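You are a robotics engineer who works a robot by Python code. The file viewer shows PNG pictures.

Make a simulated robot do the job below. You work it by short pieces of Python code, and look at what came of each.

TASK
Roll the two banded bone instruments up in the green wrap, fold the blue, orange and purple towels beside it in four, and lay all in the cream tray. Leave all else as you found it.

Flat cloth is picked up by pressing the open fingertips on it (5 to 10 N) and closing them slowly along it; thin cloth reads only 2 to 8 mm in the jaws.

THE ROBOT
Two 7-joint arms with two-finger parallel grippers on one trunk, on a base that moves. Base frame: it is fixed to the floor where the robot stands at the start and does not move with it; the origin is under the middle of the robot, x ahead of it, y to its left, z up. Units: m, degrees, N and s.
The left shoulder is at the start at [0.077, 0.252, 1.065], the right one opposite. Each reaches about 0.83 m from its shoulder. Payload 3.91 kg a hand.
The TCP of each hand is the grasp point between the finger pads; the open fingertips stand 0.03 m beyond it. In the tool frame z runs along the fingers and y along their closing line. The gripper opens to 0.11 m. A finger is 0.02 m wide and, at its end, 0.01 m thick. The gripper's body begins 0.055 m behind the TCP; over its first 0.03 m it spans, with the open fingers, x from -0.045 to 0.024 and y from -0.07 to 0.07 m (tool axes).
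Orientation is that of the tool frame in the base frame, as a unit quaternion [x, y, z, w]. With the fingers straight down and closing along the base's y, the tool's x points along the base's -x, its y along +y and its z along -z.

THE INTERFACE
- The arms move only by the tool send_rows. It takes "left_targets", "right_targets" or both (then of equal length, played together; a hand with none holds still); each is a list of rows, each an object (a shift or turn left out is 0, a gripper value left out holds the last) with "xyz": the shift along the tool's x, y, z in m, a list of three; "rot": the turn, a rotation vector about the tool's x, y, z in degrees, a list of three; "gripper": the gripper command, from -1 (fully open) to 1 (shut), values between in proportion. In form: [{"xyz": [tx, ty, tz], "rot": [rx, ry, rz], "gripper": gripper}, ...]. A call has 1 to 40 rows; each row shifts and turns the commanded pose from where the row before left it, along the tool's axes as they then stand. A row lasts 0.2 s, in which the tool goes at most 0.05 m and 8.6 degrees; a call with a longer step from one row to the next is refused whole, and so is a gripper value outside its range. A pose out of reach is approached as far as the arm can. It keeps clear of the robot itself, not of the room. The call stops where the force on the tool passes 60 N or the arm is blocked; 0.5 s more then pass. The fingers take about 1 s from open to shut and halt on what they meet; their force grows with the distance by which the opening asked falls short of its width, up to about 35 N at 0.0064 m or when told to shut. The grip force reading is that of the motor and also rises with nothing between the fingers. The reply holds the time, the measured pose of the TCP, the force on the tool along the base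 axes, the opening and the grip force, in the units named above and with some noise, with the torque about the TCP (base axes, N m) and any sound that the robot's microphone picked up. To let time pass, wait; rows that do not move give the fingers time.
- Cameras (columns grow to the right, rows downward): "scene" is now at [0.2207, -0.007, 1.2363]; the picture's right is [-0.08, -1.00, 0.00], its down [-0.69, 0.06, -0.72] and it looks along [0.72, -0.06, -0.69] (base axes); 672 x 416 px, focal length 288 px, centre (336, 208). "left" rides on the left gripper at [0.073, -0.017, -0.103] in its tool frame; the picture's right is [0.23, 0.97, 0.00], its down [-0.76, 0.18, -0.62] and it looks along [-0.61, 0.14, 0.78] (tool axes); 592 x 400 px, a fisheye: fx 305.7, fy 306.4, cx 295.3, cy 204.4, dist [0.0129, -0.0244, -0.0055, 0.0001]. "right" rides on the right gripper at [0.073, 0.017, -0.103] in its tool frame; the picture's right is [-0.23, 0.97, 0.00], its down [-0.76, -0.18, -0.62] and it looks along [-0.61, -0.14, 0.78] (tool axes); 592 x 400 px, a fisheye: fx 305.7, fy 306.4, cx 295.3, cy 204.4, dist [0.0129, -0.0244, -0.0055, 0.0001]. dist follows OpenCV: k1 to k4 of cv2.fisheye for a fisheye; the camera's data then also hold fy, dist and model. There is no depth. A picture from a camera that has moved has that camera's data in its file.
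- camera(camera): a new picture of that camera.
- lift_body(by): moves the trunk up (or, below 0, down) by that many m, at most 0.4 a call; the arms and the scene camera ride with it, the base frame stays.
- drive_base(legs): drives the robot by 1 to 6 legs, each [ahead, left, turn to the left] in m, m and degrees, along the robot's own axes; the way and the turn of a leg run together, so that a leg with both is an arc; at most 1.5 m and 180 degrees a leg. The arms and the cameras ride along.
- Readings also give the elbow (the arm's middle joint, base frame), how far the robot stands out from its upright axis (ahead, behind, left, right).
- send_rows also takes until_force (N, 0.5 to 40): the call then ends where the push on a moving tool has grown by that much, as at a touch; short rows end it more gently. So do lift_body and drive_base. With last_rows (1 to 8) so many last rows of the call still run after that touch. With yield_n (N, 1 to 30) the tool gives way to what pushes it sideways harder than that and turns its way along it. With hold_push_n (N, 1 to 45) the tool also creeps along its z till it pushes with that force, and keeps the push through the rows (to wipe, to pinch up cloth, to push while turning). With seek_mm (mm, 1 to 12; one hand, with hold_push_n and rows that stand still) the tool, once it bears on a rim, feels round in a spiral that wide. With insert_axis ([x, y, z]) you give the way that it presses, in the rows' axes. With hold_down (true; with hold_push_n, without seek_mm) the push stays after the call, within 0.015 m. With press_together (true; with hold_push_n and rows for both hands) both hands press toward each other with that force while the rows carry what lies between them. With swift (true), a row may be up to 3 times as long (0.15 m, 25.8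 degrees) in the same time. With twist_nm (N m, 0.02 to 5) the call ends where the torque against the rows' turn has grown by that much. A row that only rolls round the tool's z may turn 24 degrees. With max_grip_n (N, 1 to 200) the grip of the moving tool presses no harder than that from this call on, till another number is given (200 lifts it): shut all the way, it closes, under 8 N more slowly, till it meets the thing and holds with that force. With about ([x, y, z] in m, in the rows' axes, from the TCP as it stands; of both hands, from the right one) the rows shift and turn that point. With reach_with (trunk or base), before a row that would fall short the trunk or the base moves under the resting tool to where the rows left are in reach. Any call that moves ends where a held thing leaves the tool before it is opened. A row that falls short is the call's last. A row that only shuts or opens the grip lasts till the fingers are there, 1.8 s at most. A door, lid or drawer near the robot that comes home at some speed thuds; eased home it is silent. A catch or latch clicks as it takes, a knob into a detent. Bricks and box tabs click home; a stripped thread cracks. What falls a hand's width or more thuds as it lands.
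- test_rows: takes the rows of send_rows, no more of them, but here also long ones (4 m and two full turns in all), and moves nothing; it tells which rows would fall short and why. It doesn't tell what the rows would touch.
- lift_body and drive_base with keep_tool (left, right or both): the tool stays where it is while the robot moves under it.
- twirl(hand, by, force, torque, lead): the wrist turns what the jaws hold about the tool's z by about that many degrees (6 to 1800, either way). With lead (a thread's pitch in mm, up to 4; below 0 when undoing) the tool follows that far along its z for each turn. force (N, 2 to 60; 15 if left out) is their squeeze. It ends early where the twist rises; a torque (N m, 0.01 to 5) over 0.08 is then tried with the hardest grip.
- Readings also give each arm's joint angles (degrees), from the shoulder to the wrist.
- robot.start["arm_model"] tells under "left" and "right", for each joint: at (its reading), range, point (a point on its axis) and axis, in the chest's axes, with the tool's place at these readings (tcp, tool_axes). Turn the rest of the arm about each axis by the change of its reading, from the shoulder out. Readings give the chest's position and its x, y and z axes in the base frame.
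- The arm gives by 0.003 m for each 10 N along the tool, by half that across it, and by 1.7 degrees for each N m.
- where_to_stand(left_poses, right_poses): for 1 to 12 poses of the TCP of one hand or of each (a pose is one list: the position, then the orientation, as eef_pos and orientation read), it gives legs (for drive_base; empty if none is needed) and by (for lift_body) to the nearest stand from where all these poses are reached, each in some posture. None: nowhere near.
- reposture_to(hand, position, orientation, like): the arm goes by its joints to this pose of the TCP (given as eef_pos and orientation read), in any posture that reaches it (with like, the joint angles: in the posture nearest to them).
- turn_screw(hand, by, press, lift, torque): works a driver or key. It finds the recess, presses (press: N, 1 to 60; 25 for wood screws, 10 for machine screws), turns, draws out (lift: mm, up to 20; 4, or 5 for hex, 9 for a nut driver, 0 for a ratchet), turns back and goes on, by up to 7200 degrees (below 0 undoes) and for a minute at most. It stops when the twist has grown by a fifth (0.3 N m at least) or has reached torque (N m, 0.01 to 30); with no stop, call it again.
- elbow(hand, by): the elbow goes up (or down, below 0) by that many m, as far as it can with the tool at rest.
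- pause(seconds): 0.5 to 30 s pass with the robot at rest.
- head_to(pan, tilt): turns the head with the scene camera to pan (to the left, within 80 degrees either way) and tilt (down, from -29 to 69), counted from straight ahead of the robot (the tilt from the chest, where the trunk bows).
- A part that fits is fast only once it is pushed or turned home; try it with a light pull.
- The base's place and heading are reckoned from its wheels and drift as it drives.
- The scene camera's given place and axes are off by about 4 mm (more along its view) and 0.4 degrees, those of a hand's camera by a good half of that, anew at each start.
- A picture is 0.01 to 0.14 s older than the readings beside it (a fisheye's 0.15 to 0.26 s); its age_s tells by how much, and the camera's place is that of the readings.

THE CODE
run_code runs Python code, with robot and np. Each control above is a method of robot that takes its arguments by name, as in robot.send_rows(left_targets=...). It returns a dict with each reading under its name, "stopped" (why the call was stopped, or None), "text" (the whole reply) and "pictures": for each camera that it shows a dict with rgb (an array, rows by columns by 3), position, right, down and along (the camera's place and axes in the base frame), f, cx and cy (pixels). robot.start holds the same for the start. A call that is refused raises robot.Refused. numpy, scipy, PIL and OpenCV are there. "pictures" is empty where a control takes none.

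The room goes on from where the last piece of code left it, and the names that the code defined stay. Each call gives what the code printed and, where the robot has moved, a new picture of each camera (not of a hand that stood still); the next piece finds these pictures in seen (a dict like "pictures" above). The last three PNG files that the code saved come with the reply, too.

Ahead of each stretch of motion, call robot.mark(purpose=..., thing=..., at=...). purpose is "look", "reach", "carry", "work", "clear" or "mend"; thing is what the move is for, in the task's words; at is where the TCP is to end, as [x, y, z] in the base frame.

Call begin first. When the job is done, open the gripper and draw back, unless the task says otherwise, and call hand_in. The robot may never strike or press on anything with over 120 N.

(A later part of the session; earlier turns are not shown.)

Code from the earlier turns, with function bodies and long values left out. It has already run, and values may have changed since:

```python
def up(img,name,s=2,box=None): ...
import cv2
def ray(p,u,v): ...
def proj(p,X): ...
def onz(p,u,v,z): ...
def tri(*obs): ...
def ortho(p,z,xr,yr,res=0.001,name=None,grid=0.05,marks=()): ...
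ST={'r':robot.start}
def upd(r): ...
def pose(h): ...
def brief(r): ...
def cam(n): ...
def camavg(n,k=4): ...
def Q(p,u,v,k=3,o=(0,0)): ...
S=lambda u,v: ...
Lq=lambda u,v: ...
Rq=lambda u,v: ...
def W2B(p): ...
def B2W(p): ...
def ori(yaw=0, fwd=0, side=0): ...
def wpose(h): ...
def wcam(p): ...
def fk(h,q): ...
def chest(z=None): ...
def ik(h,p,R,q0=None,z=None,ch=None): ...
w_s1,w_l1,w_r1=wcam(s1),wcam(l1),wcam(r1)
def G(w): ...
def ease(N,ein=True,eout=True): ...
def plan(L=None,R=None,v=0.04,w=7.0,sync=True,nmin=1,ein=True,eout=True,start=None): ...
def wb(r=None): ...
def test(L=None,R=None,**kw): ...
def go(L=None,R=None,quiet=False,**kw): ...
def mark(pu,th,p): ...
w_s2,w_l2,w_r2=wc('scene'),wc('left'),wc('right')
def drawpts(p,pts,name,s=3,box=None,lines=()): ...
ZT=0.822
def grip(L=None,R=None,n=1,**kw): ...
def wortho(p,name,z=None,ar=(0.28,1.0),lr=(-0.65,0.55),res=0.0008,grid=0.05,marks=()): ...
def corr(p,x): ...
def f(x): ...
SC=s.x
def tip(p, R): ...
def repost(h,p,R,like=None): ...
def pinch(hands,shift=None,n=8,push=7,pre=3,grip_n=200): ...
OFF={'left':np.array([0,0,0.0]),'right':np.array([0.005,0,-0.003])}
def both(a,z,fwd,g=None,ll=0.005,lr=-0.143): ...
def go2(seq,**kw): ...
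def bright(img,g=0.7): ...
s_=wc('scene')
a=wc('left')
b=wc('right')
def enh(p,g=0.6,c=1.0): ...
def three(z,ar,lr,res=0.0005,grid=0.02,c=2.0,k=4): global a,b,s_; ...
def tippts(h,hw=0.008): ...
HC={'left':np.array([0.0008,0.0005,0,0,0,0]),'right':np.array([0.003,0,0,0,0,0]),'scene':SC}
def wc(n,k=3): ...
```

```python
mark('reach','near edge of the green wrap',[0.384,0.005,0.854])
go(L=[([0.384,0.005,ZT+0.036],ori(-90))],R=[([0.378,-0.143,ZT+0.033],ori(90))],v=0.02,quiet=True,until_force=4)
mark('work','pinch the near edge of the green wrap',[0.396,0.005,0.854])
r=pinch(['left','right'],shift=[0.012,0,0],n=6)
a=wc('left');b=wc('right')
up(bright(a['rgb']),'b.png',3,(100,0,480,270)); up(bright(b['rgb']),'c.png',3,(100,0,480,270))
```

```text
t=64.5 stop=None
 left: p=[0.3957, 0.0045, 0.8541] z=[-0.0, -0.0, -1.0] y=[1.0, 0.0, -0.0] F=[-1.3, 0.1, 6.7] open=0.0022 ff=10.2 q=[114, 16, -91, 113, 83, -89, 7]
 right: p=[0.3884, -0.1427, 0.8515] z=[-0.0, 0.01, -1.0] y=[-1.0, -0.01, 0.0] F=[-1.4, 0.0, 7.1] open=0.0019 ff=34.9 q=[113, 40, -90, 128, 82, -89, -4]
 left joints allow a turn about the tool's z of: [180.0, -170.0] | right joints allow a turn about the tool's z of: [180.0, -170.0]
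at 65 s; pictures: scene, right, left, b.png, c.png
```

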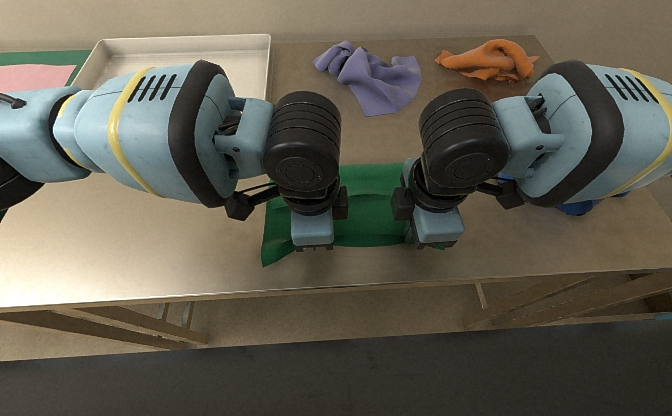

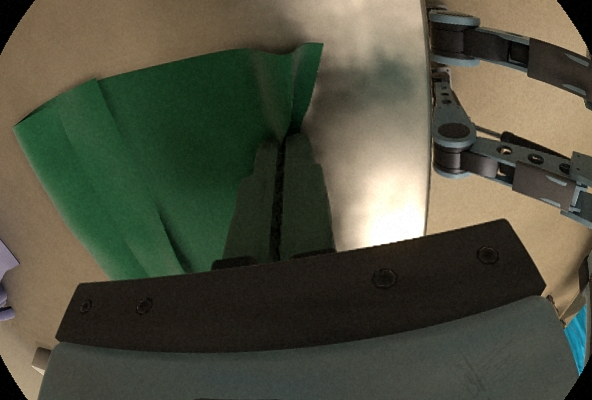

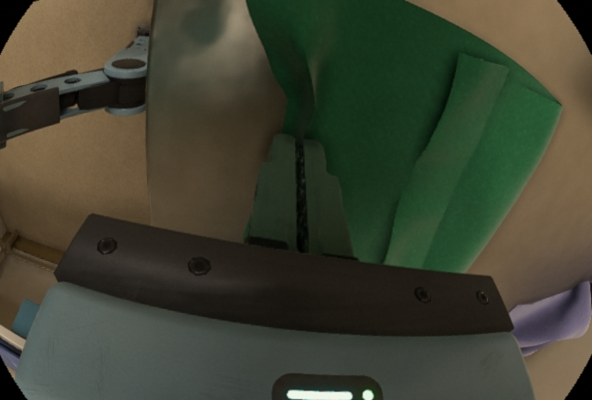

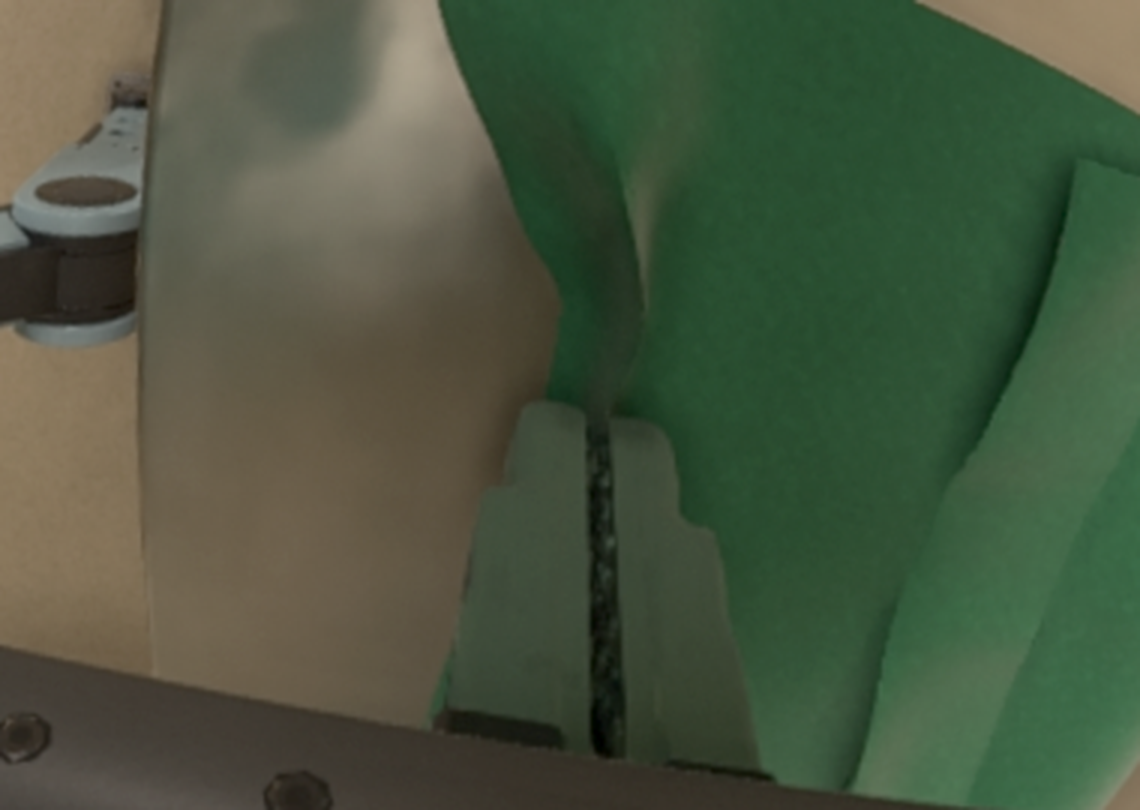

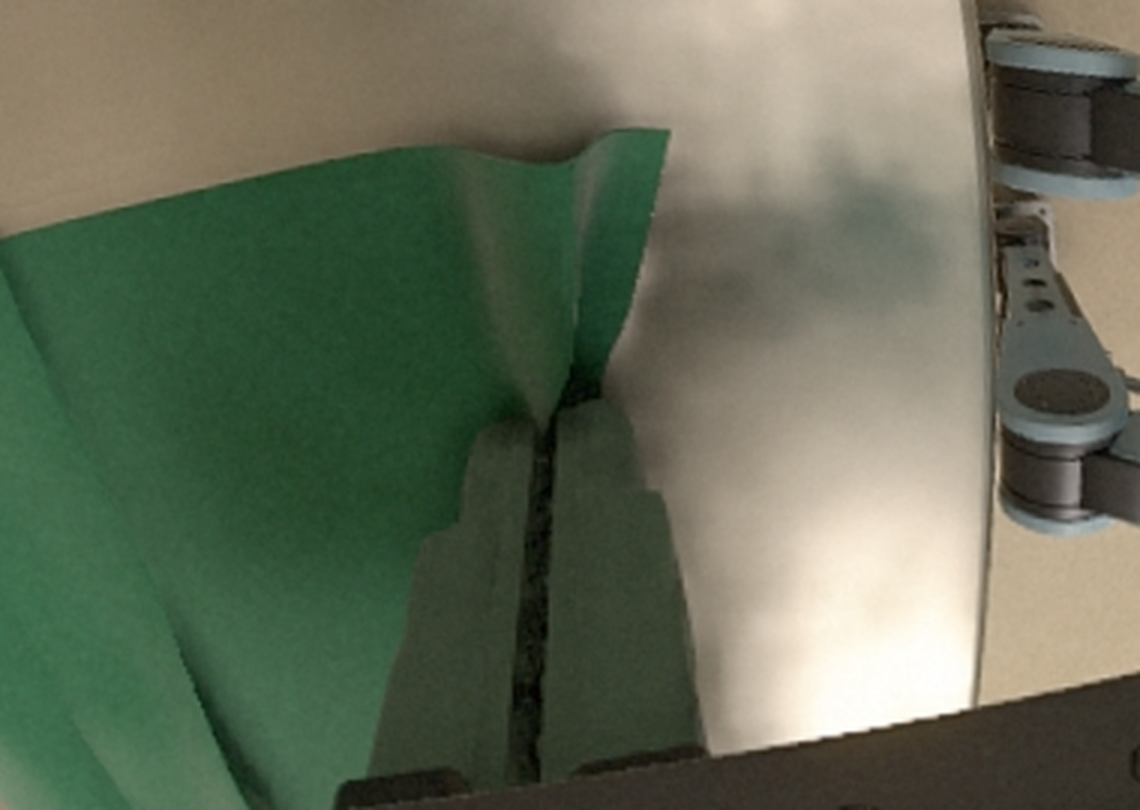

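```python
OFF['right']=np.array([0.008,0,-0.002])
mark('work','wind the green wrap over the instruments',both(0.57,0.052,-13)[0][0])
s1_=both(0.408,0.04,0); s1_=(s1_[0],(s1_[1][0]-[0.012,0,0],)+s1_[1][1:])
s2_=both(0.445,0.082,-3); s2_=(s2_[0],(s2_[1][0]-[0.006,0,-0.004],)+s2_[1][1:])
go2([s1_,s2_,both(0.50,0.10,-7),both(0.545,0.084,-11),both(0.57,0.052,-13)],v=0.02,w=5)
s_=wc('scene');a=wc('left');b=wc('right')
up(bright(s_['rgb']),'a.png',5,(240,100,470,280)); up(bright(a['rgb']),'b.png',3,(60,0,480,270)); up(bright(b['rgb']),'c.png',3,(100,0,520,270))
```

```text
t=68.2 stop=None
 left: p=[0.5781, 0.0049, 0.9001] z=[-0.22, 0.01, -0.98] y=[0.98, 0.0, -0.22] F=[0.7, -0.9, 0.0] open=0.0022 ff=10.6 q=[118, 2, -85, 54, 95, -100, -36]
 right: p=[0.587, -0.1434, 0.8982] z=[-0.23, -0.01, -0.97] y=[-0.97, 0.01, 0.23] F=[-0.6, 0.8, 0.1] open=0.0017 ff=34.9 q=[118, 20, -86, 67, 96, -101, -42]
 left joints allow a turn about the tool's z of: [130.0, -210.0] | right joints allow a turn about the tool's z of: [210.0, -130.0]
at 68 s; pictures: scene, right, left, a.png, b.png, c.png
```

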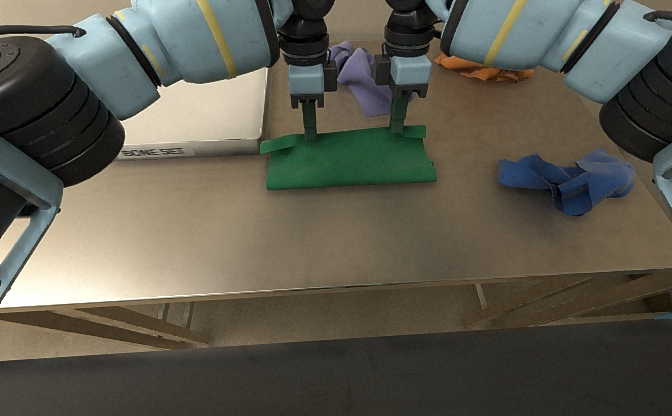

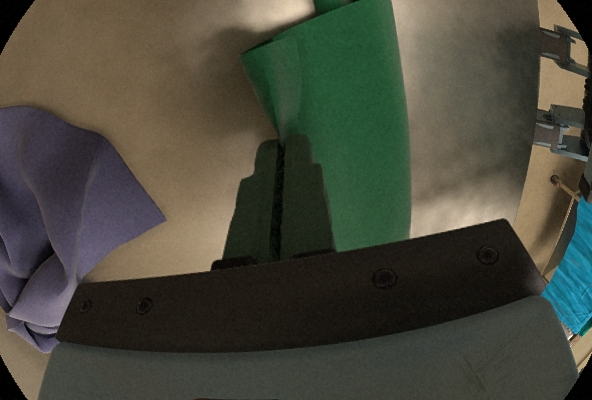

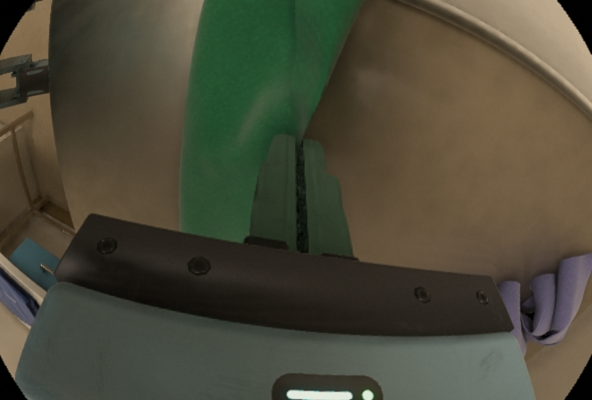

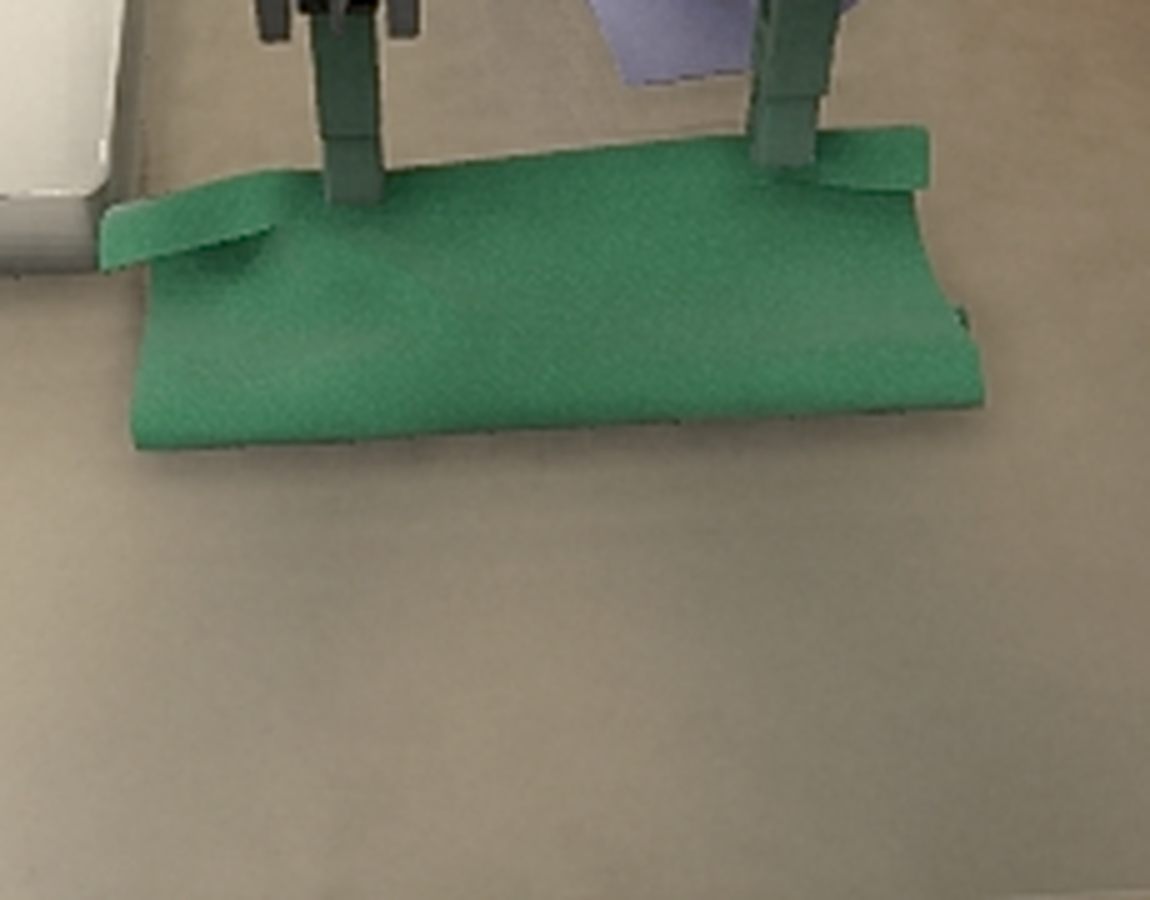

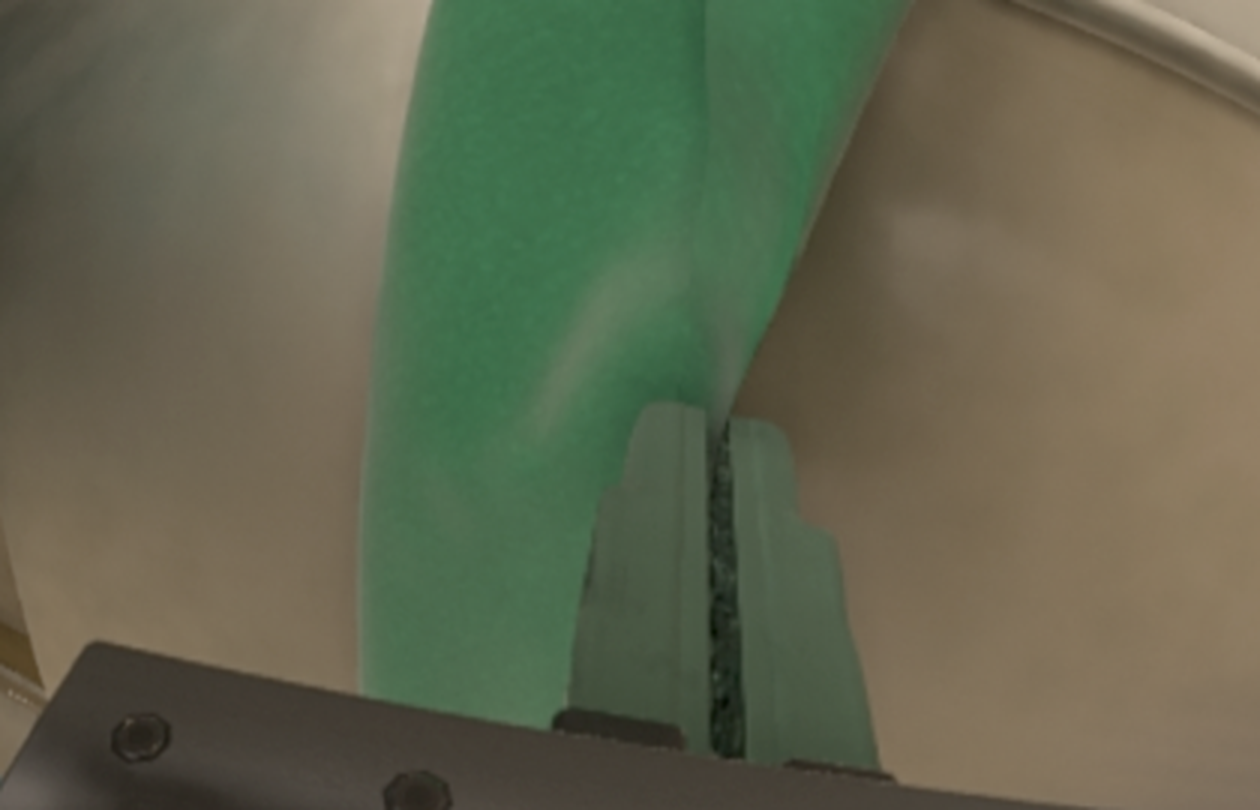

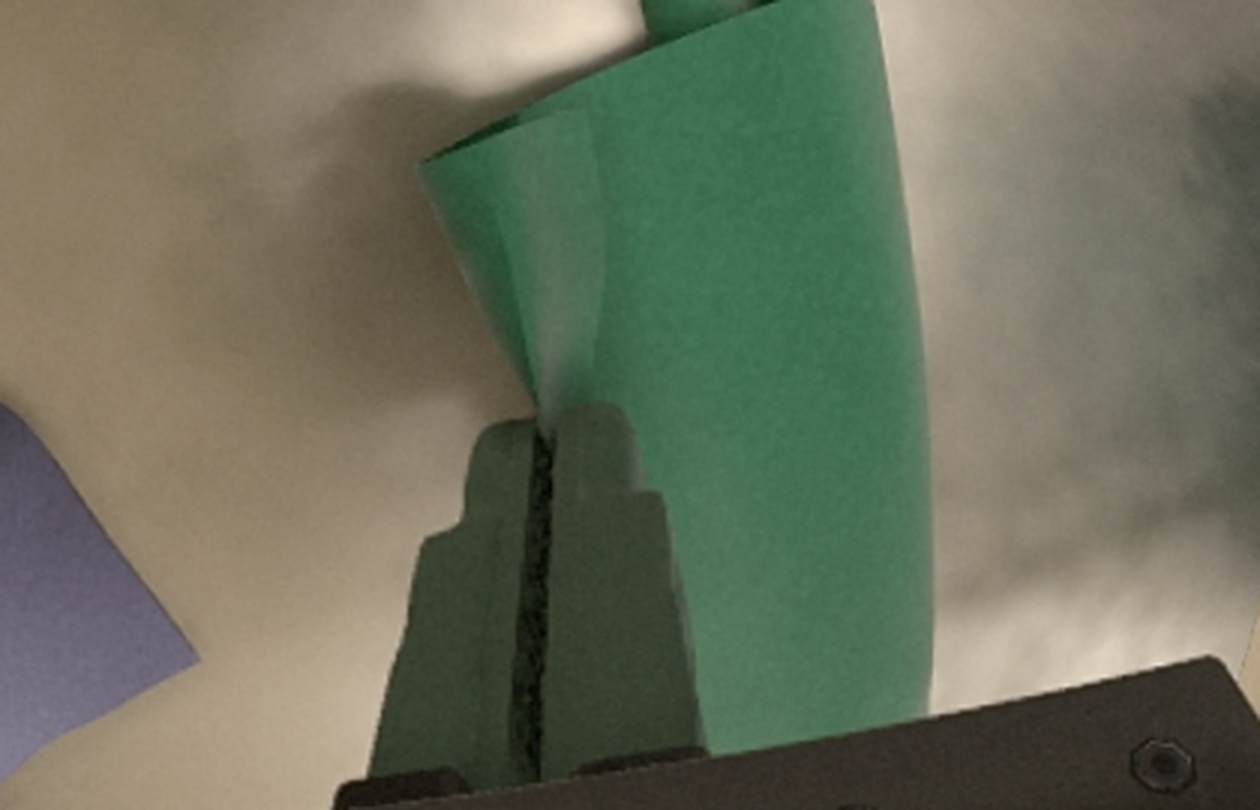

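```python
for z in (0.005,0.012,0.02):
    print(z,'scene',onz(s_,240+560/5,100+428/5,ZT+z).round(3),'left',onz(a,60+362/3,560/3,ZT+z).round(3),'right',onz(b,100+928/3,450/3,ZT+z).round(3))
```

```text
0.005 scene [ 0.49  -0.066  0.827] left [ 0.483 -0.076  0.827] right [ 0.489 -0.096  0.827]
0.012 scene [ 0.486 -0.066  0.834] left [ 0.487 -0.07   0.834] right [ 0.493 -0.101  0.834]
0.02 scene [ 0.48  -0.065  0.842] left [ 0.491 -0.063  0.842] right [ 0.497 -0.106  0.842]
at 68 s; pictures: none, as the robot has not moved
```

```python
mark('work','wind the green wrap over the instruments',both(0.594,0.012,-13)[0][0])
go2([both(0.586,0.032,-13),both(0.594,0.012,-13)],v=0.012,quiet=True)
mark('clear','edge of the green wrap',both(0.59,0.04,-10)[0][0])
grip(L=0.022,R=0.022)
OFF['right']=np.array([0.006,0,-0.002])
mark('reach','bundle in the green wrap',both(0.515,0.05,-5)[0][0])
go2([both(0.596,0.04,-11),both(0.56,0.058,-8,0.045),both(0.516,0.05,-5,0.068)],v=0.03)
three(ZT+0.008,(0.42,0.66),(-0.26,0.13),res=0.0004,c=1.8)
```

```text
t=70.4 stop=None
 left: p=[0.6008, 0.0055, 0.8629] z=[-0.23, -0.0, -0.97] y=[0.97, -0.0, -0.23] F=[0.6, 0.0, 0.1] open=0.0221 ff=0.0 q=[115, -3, -86, 42, 92, -98, -45]
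 right: p=[0.6079, -0.1436, 0.8617] z=[-0.22, -0.0, -0.98] y=[-0.98, -0.0, 0.22] F=[-0.3, 0.3, 0.3] open=0.0216 ff=0.2 q=[115, 17, -87, 58, 93, -98, -48]
 left joints allow a turn about the tool's z of: [120.0, -210.0] | right joints allow a turn about the tool's z of: [220.0, -120.0]
t=72.4 stop=None
 left: p=[0.5179, 0.0047, 0.902] z=[-0.08, 0.0, -1.0] y=[1.0, 0.0, -0.08] F=[0.4, -0.1, 0.0] open=0.0677 ff=0.0 q=[118, 12, -86, 83, 92, -95, -18]
 right: p=[0.5246, -0.1428, 0.8996] z=[-0.09, -0.0, -1.0] y=[-1.0, 0.01, 0.09] F=[0.0, -0.1, -0.2] open=0.0679 ff=0.1 q=[118, 31, -86, 94, 92, -95, -27]
 left joints allow a turn about the tool's z of: [150.0, -190.0] | right joints allow a turn about the tool's z of: [200.0, -140.0]
at 72 s; pictures: scene, right, left, a.png, b.png, c.png
```

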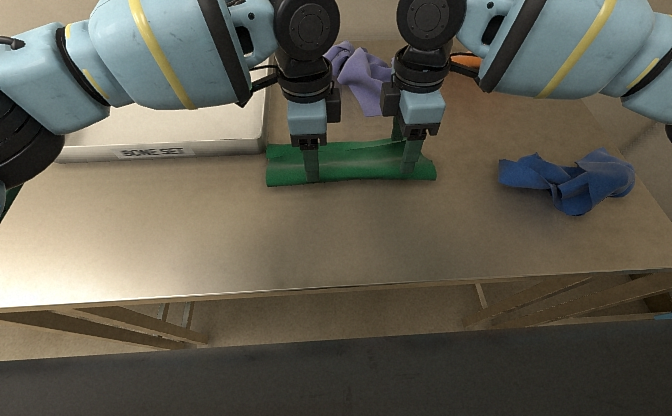

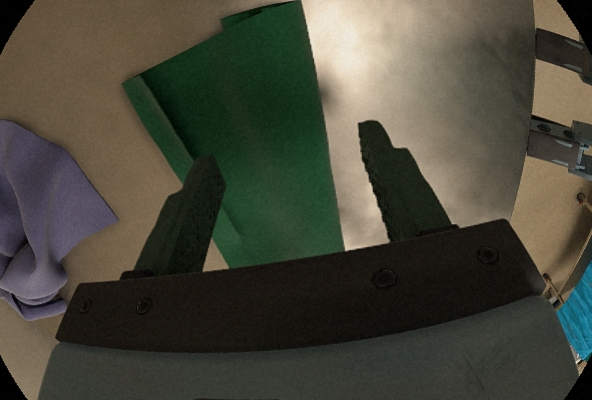

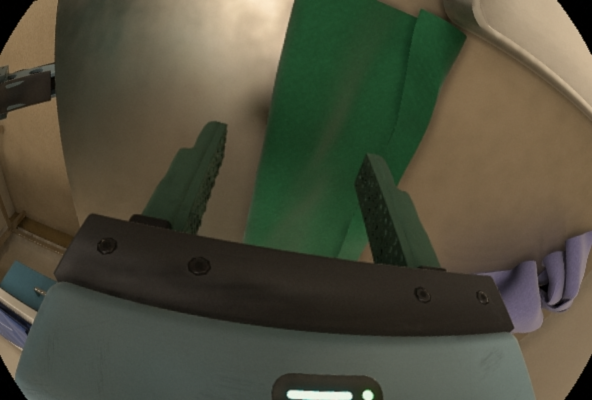

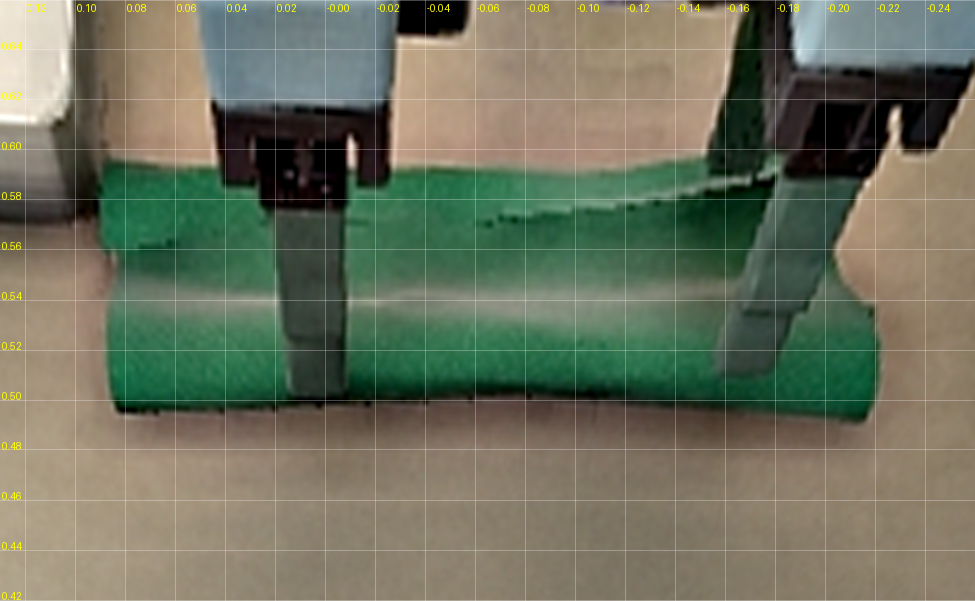

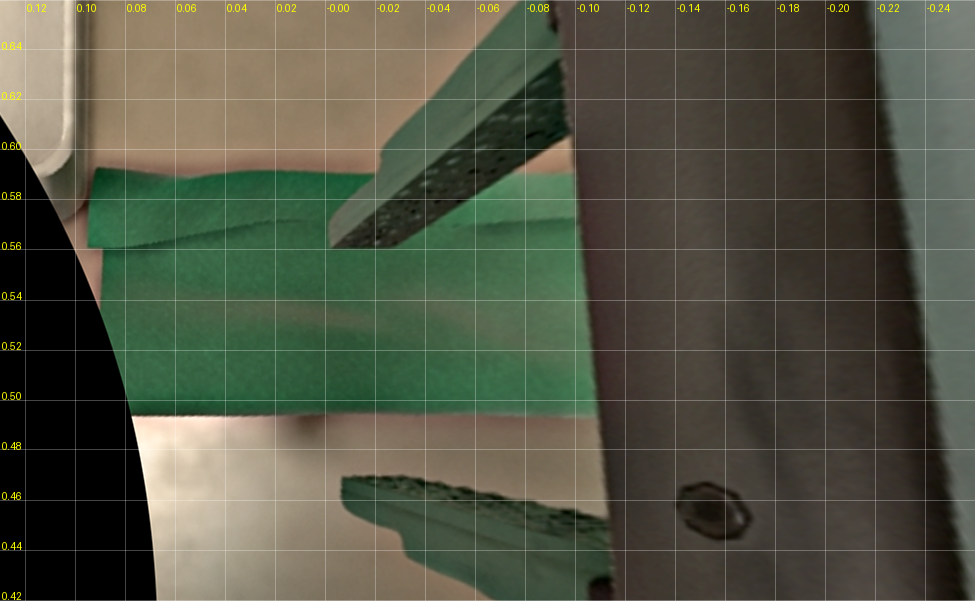

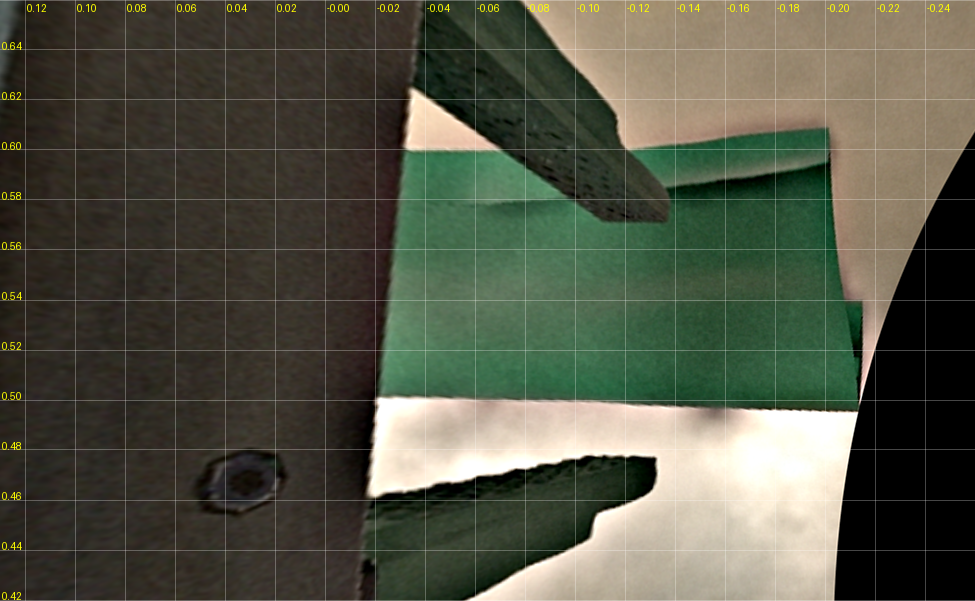

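```python
mark('reach','roll in the green wrap',tip([0.517,-0.068,ZT+0.003],ori(-90)))
Lw=[(tip([0.516,-0.03,ZT+0.052],ori(-90,-2)),ori(-90,-2),0.066),(tip([0.517,-0.068,ZT+0.034],ori(-90)),ori(-90),0.064)]
Rw=[([0.52,-0.27,0.96],ori(65),0.06),([0.47,-0.42,1.0],ori(20),0.05)]
test(L=Lw,R=Rw)
go(L=Lw,R=Rw,sync=False,quiet=True)
r=go(L=[(tip([0.517,-0.068,ZT+0.002],ori(-90)),ori(-90))],v=0.006,until_force=3,ein=False)
a=wc('left'); up(bright(a['rgb']),'b.png',3,(60,0,480,270))
```

```text
13 rows: every row is in reach
t=77.1 stop=None
 left: p=[0.5164, -0.0682, 0.8544] z=[-0.0, -0.0, -1.0] y=[1.0, 0.0, -0.0] F=[0.3, 0.1, 0.8] open=0.0648 ff=0.2 q=[115, 0, -90, 75, 84, -88, -15]
 right: p=[0.4711, -0.4198, 1.0007] z=[-0.0, 0.0, -1.0] y=[-0.35, 0.94, 0.0] F=[0.2, -0.4, 0.1] open=0.0509 ff=0.0 q=[127, 71, -80, 104, 96, -105, 13]
 left joints allow a turn about the tool's z of: [150.0, -190.0]
at 77 s; pictures: scene, right, left, b.png
```

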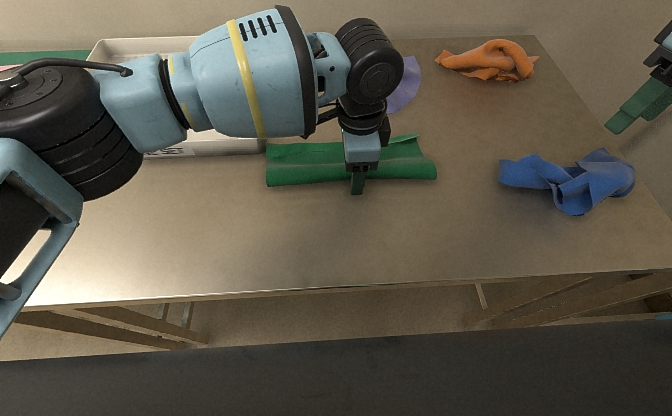

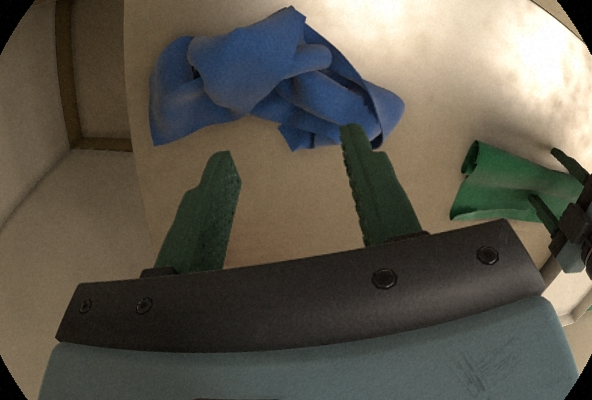

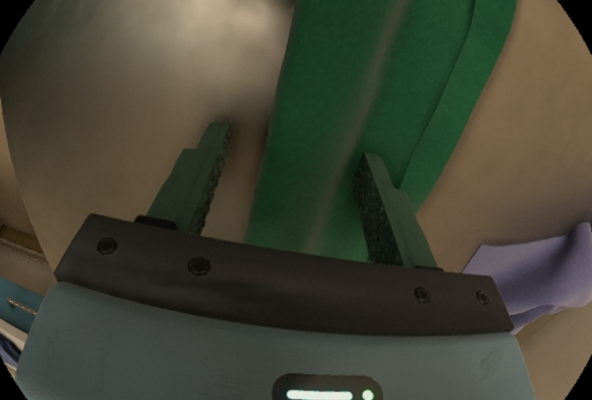

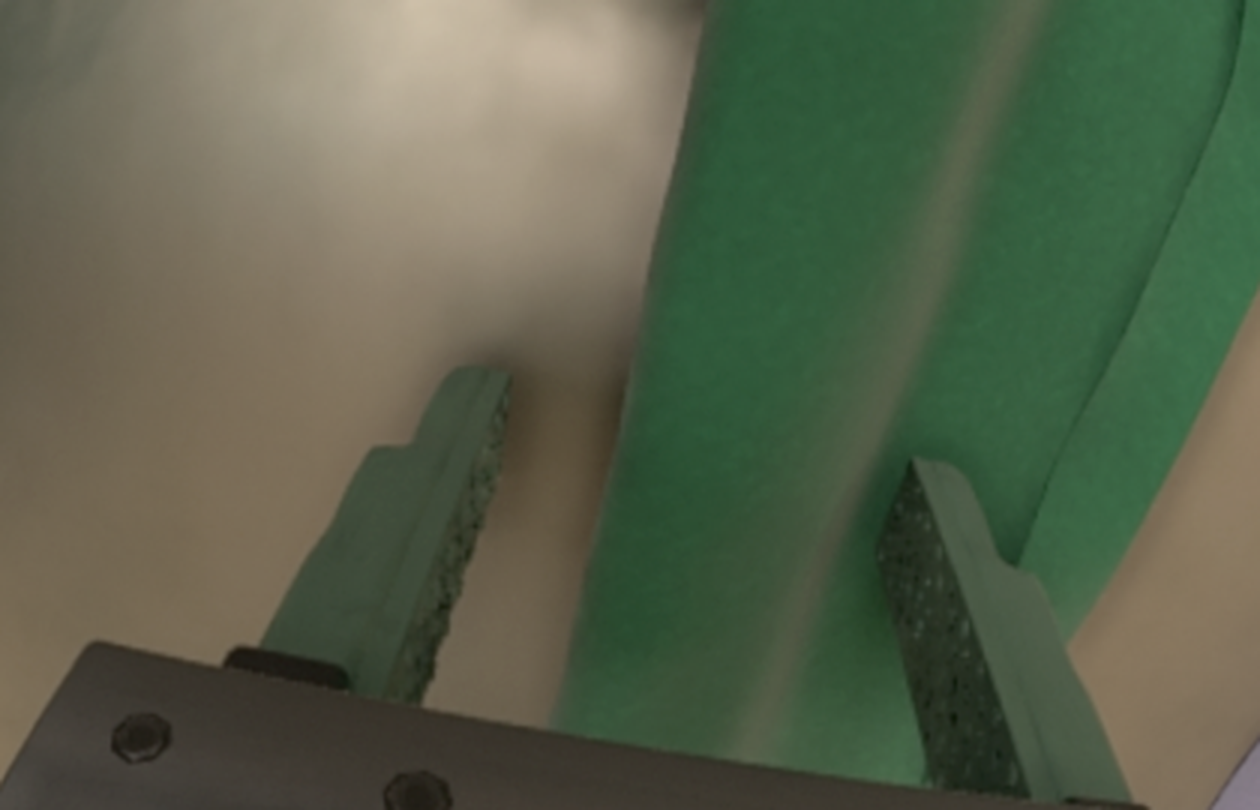

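```python
mark('carry','roll in the green wrap',[0.517,-0.068,0.96])
r=grip(L=0.0,n=8,max_grip_n=28)
```

```text
t=79.4 stop=None
 left: p=[0.5165, -0.0679, 0.857] z=[0.0, -0.0, -1.0] y=[1.0, 0.0, 0.0] F=[-0.5, 0.5, 6.4] open=0.018 ff=26.4 q=[115, 1, -90, 75, 84, -89, -15]
 right: p=[0.4707, -0.4197, 1.0008] z=[-0.0, 0.0, -1.0] y=[-0.35, 0.94, 0.0] F=[-0.2, -0.3, -0.2] open=0.0509 ff=0.1 q=[127, 71, -80, 104, 96, -105, 13]
 left joints allow a turn about the tool's z of: [150.0, -190.0]
at 79 s; pictures: scene, left
```

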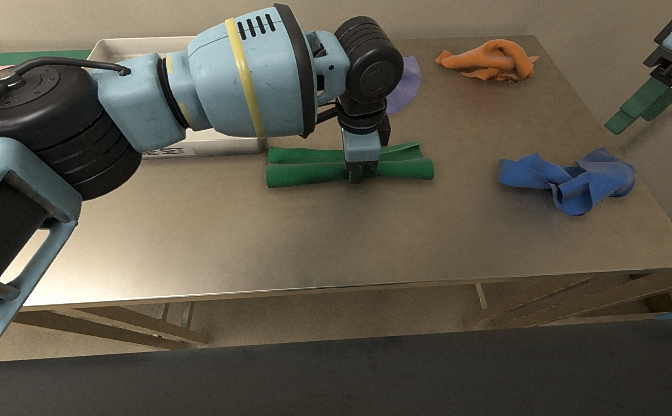

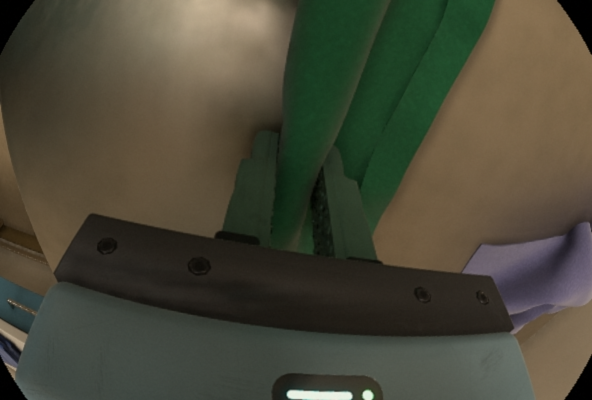

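```python
b0=wc('right')
r=go(L=[([0.517,-0.068,0.90],ori(-90)),([0.52,-0.06,0.96],ori(-90))],v=0.015)
s_=wc('scene');a=wc('left');b=wc('right')
up(bright(s_['rgb']),'a.png',5,(240,100,470,280)); up(np.hstack([bright(b0['rgb'])[90:290,420:592],bright(b['rgb'])[90:290,420:592]]),'b.png',5); up(bright(a['rgb']),'c.png',3,(60,0,480,270))
```

```text
t=81.7 stop=None
 left: p=[0.5209, -0.0597, 0.9571] z=[-0.01, -0.0, -1.0] y=[1.0, -0.0, -0.01] F=[0.2, 0.1, -2.2] open=0.0178 ff=25.6 q=[123, 1, -83, 75, 91, -97, -16]
 right: p=[0.4709, -0.4197, 1.0007] z=[-0.0, 0.0, -1.0] y=[-0.35, 0.94, 0.0] F=[0.0, -0.3, 0.2] open=0.0509 ff=0.1 q=[126, 71, -80, 104, 96, -105, 13]
 left joints allow a turn about the tool's z of: [150.0, -190.0]
at 82 s; pictures: scene, left, a.png, b.png, c.png
```

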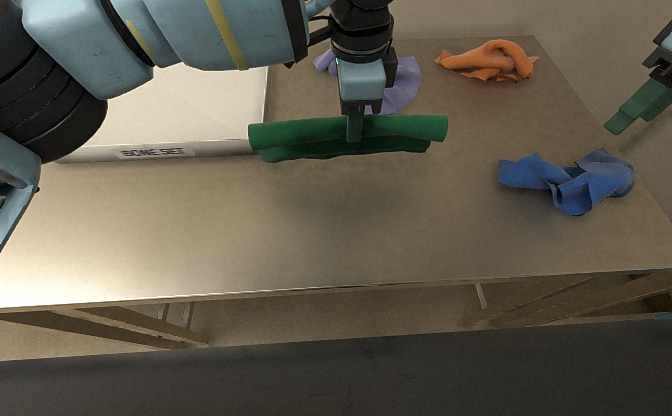

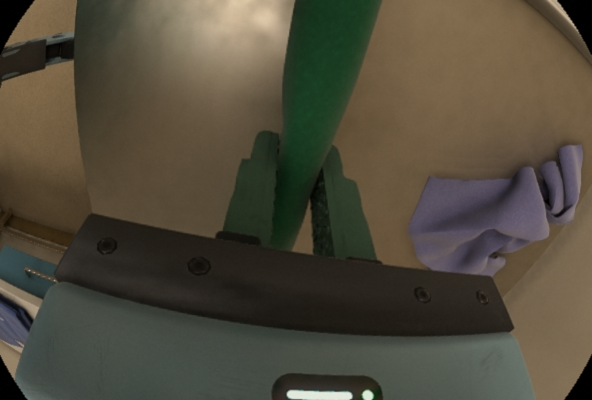

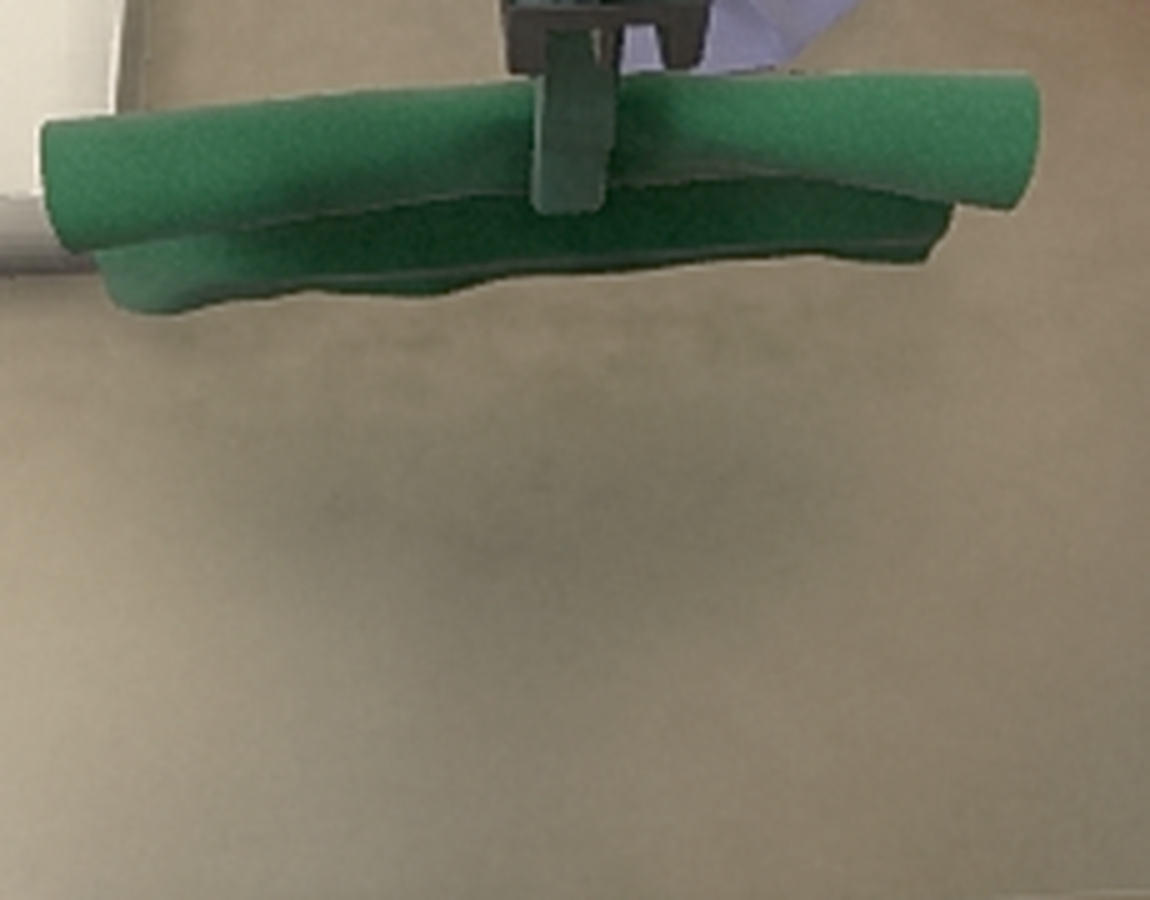

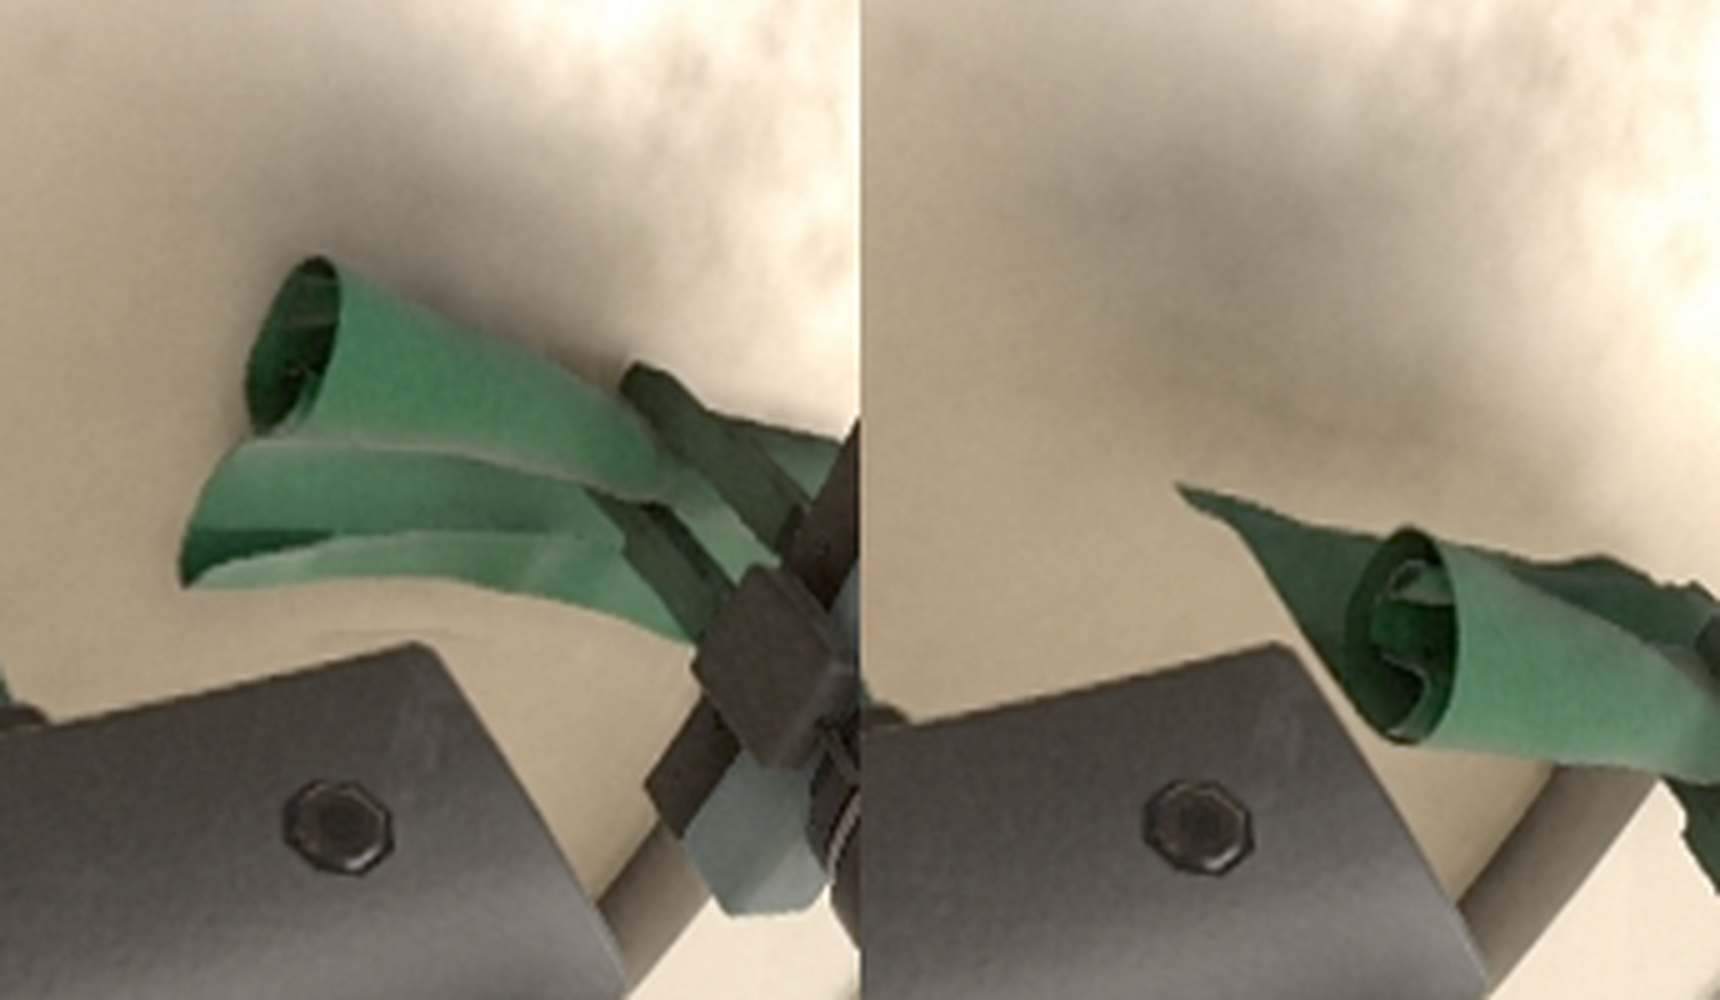

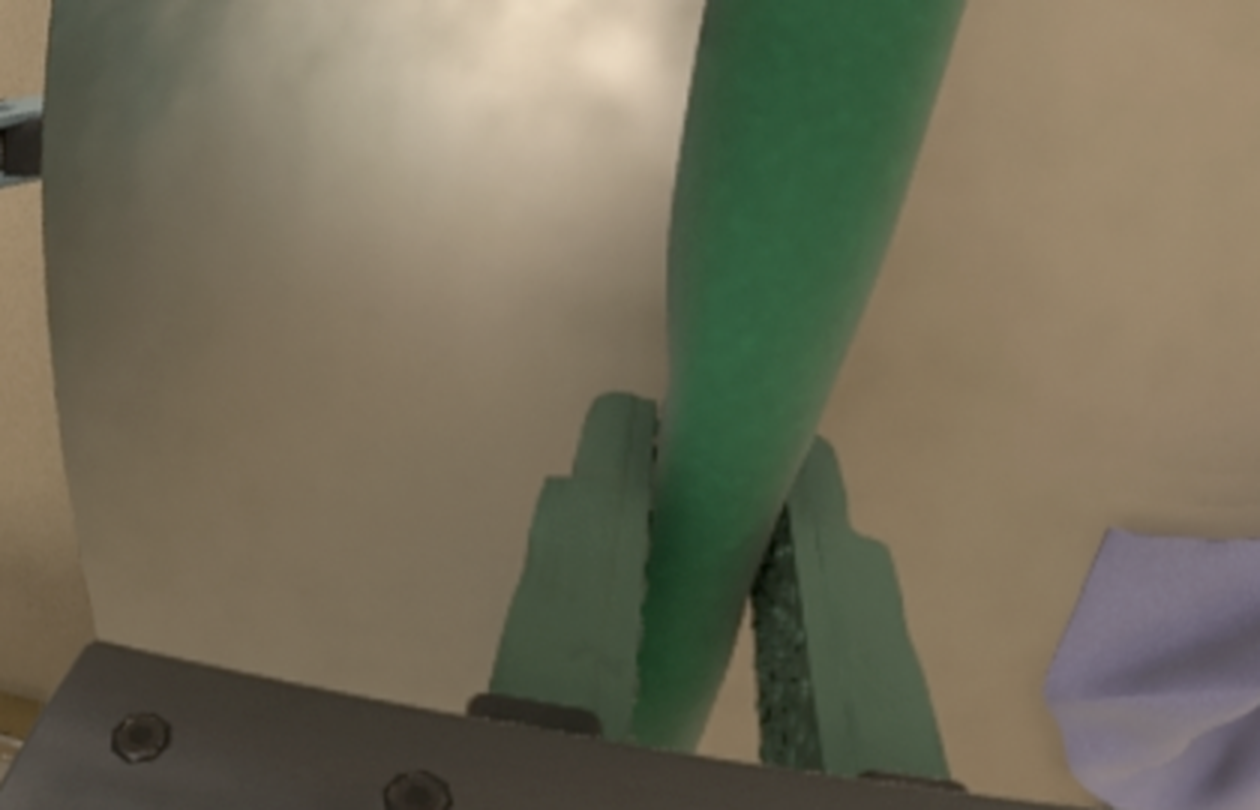

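```python
print('tail corner',tri((s_,240+928/5,100+262/5),(b,420+(1180-860)/5,90+487/5)))
print('roll end',tri((s_,240+1030/5,100+140/5),(b,420+(1402-860)/5,90+636/5)))
print(wpose('left')[0]-[0,0,0.03])
for nm,z in(('a.png',ZT+0.003),('b.png',ZT+0.045)):
    wortho(enh(corr(w_s2,SC),1,2),nm,z=z,ar=(0.5,1.0),lr=(0.03,0.56),res=0.0006,grid=0.02)
wortho(enh(w_l1,1,2),'c.png',z=ZT+0.045,ar=(0.5,1.0),lr=(0.03,0.56),res=0.0006,grid=0.02);
```

```text
tail corner (array([ 0.5334, -0.1984,  0.8616]), [0.0031, 0.0031])
roll end (array([ 0.5104, -0.2023,  0.9408]), [0.0023, 0.0023])
[ 0.52088629 -0.059689    0.9271    ]
at 82 s; pictures: a.png, b.png, c.png
```

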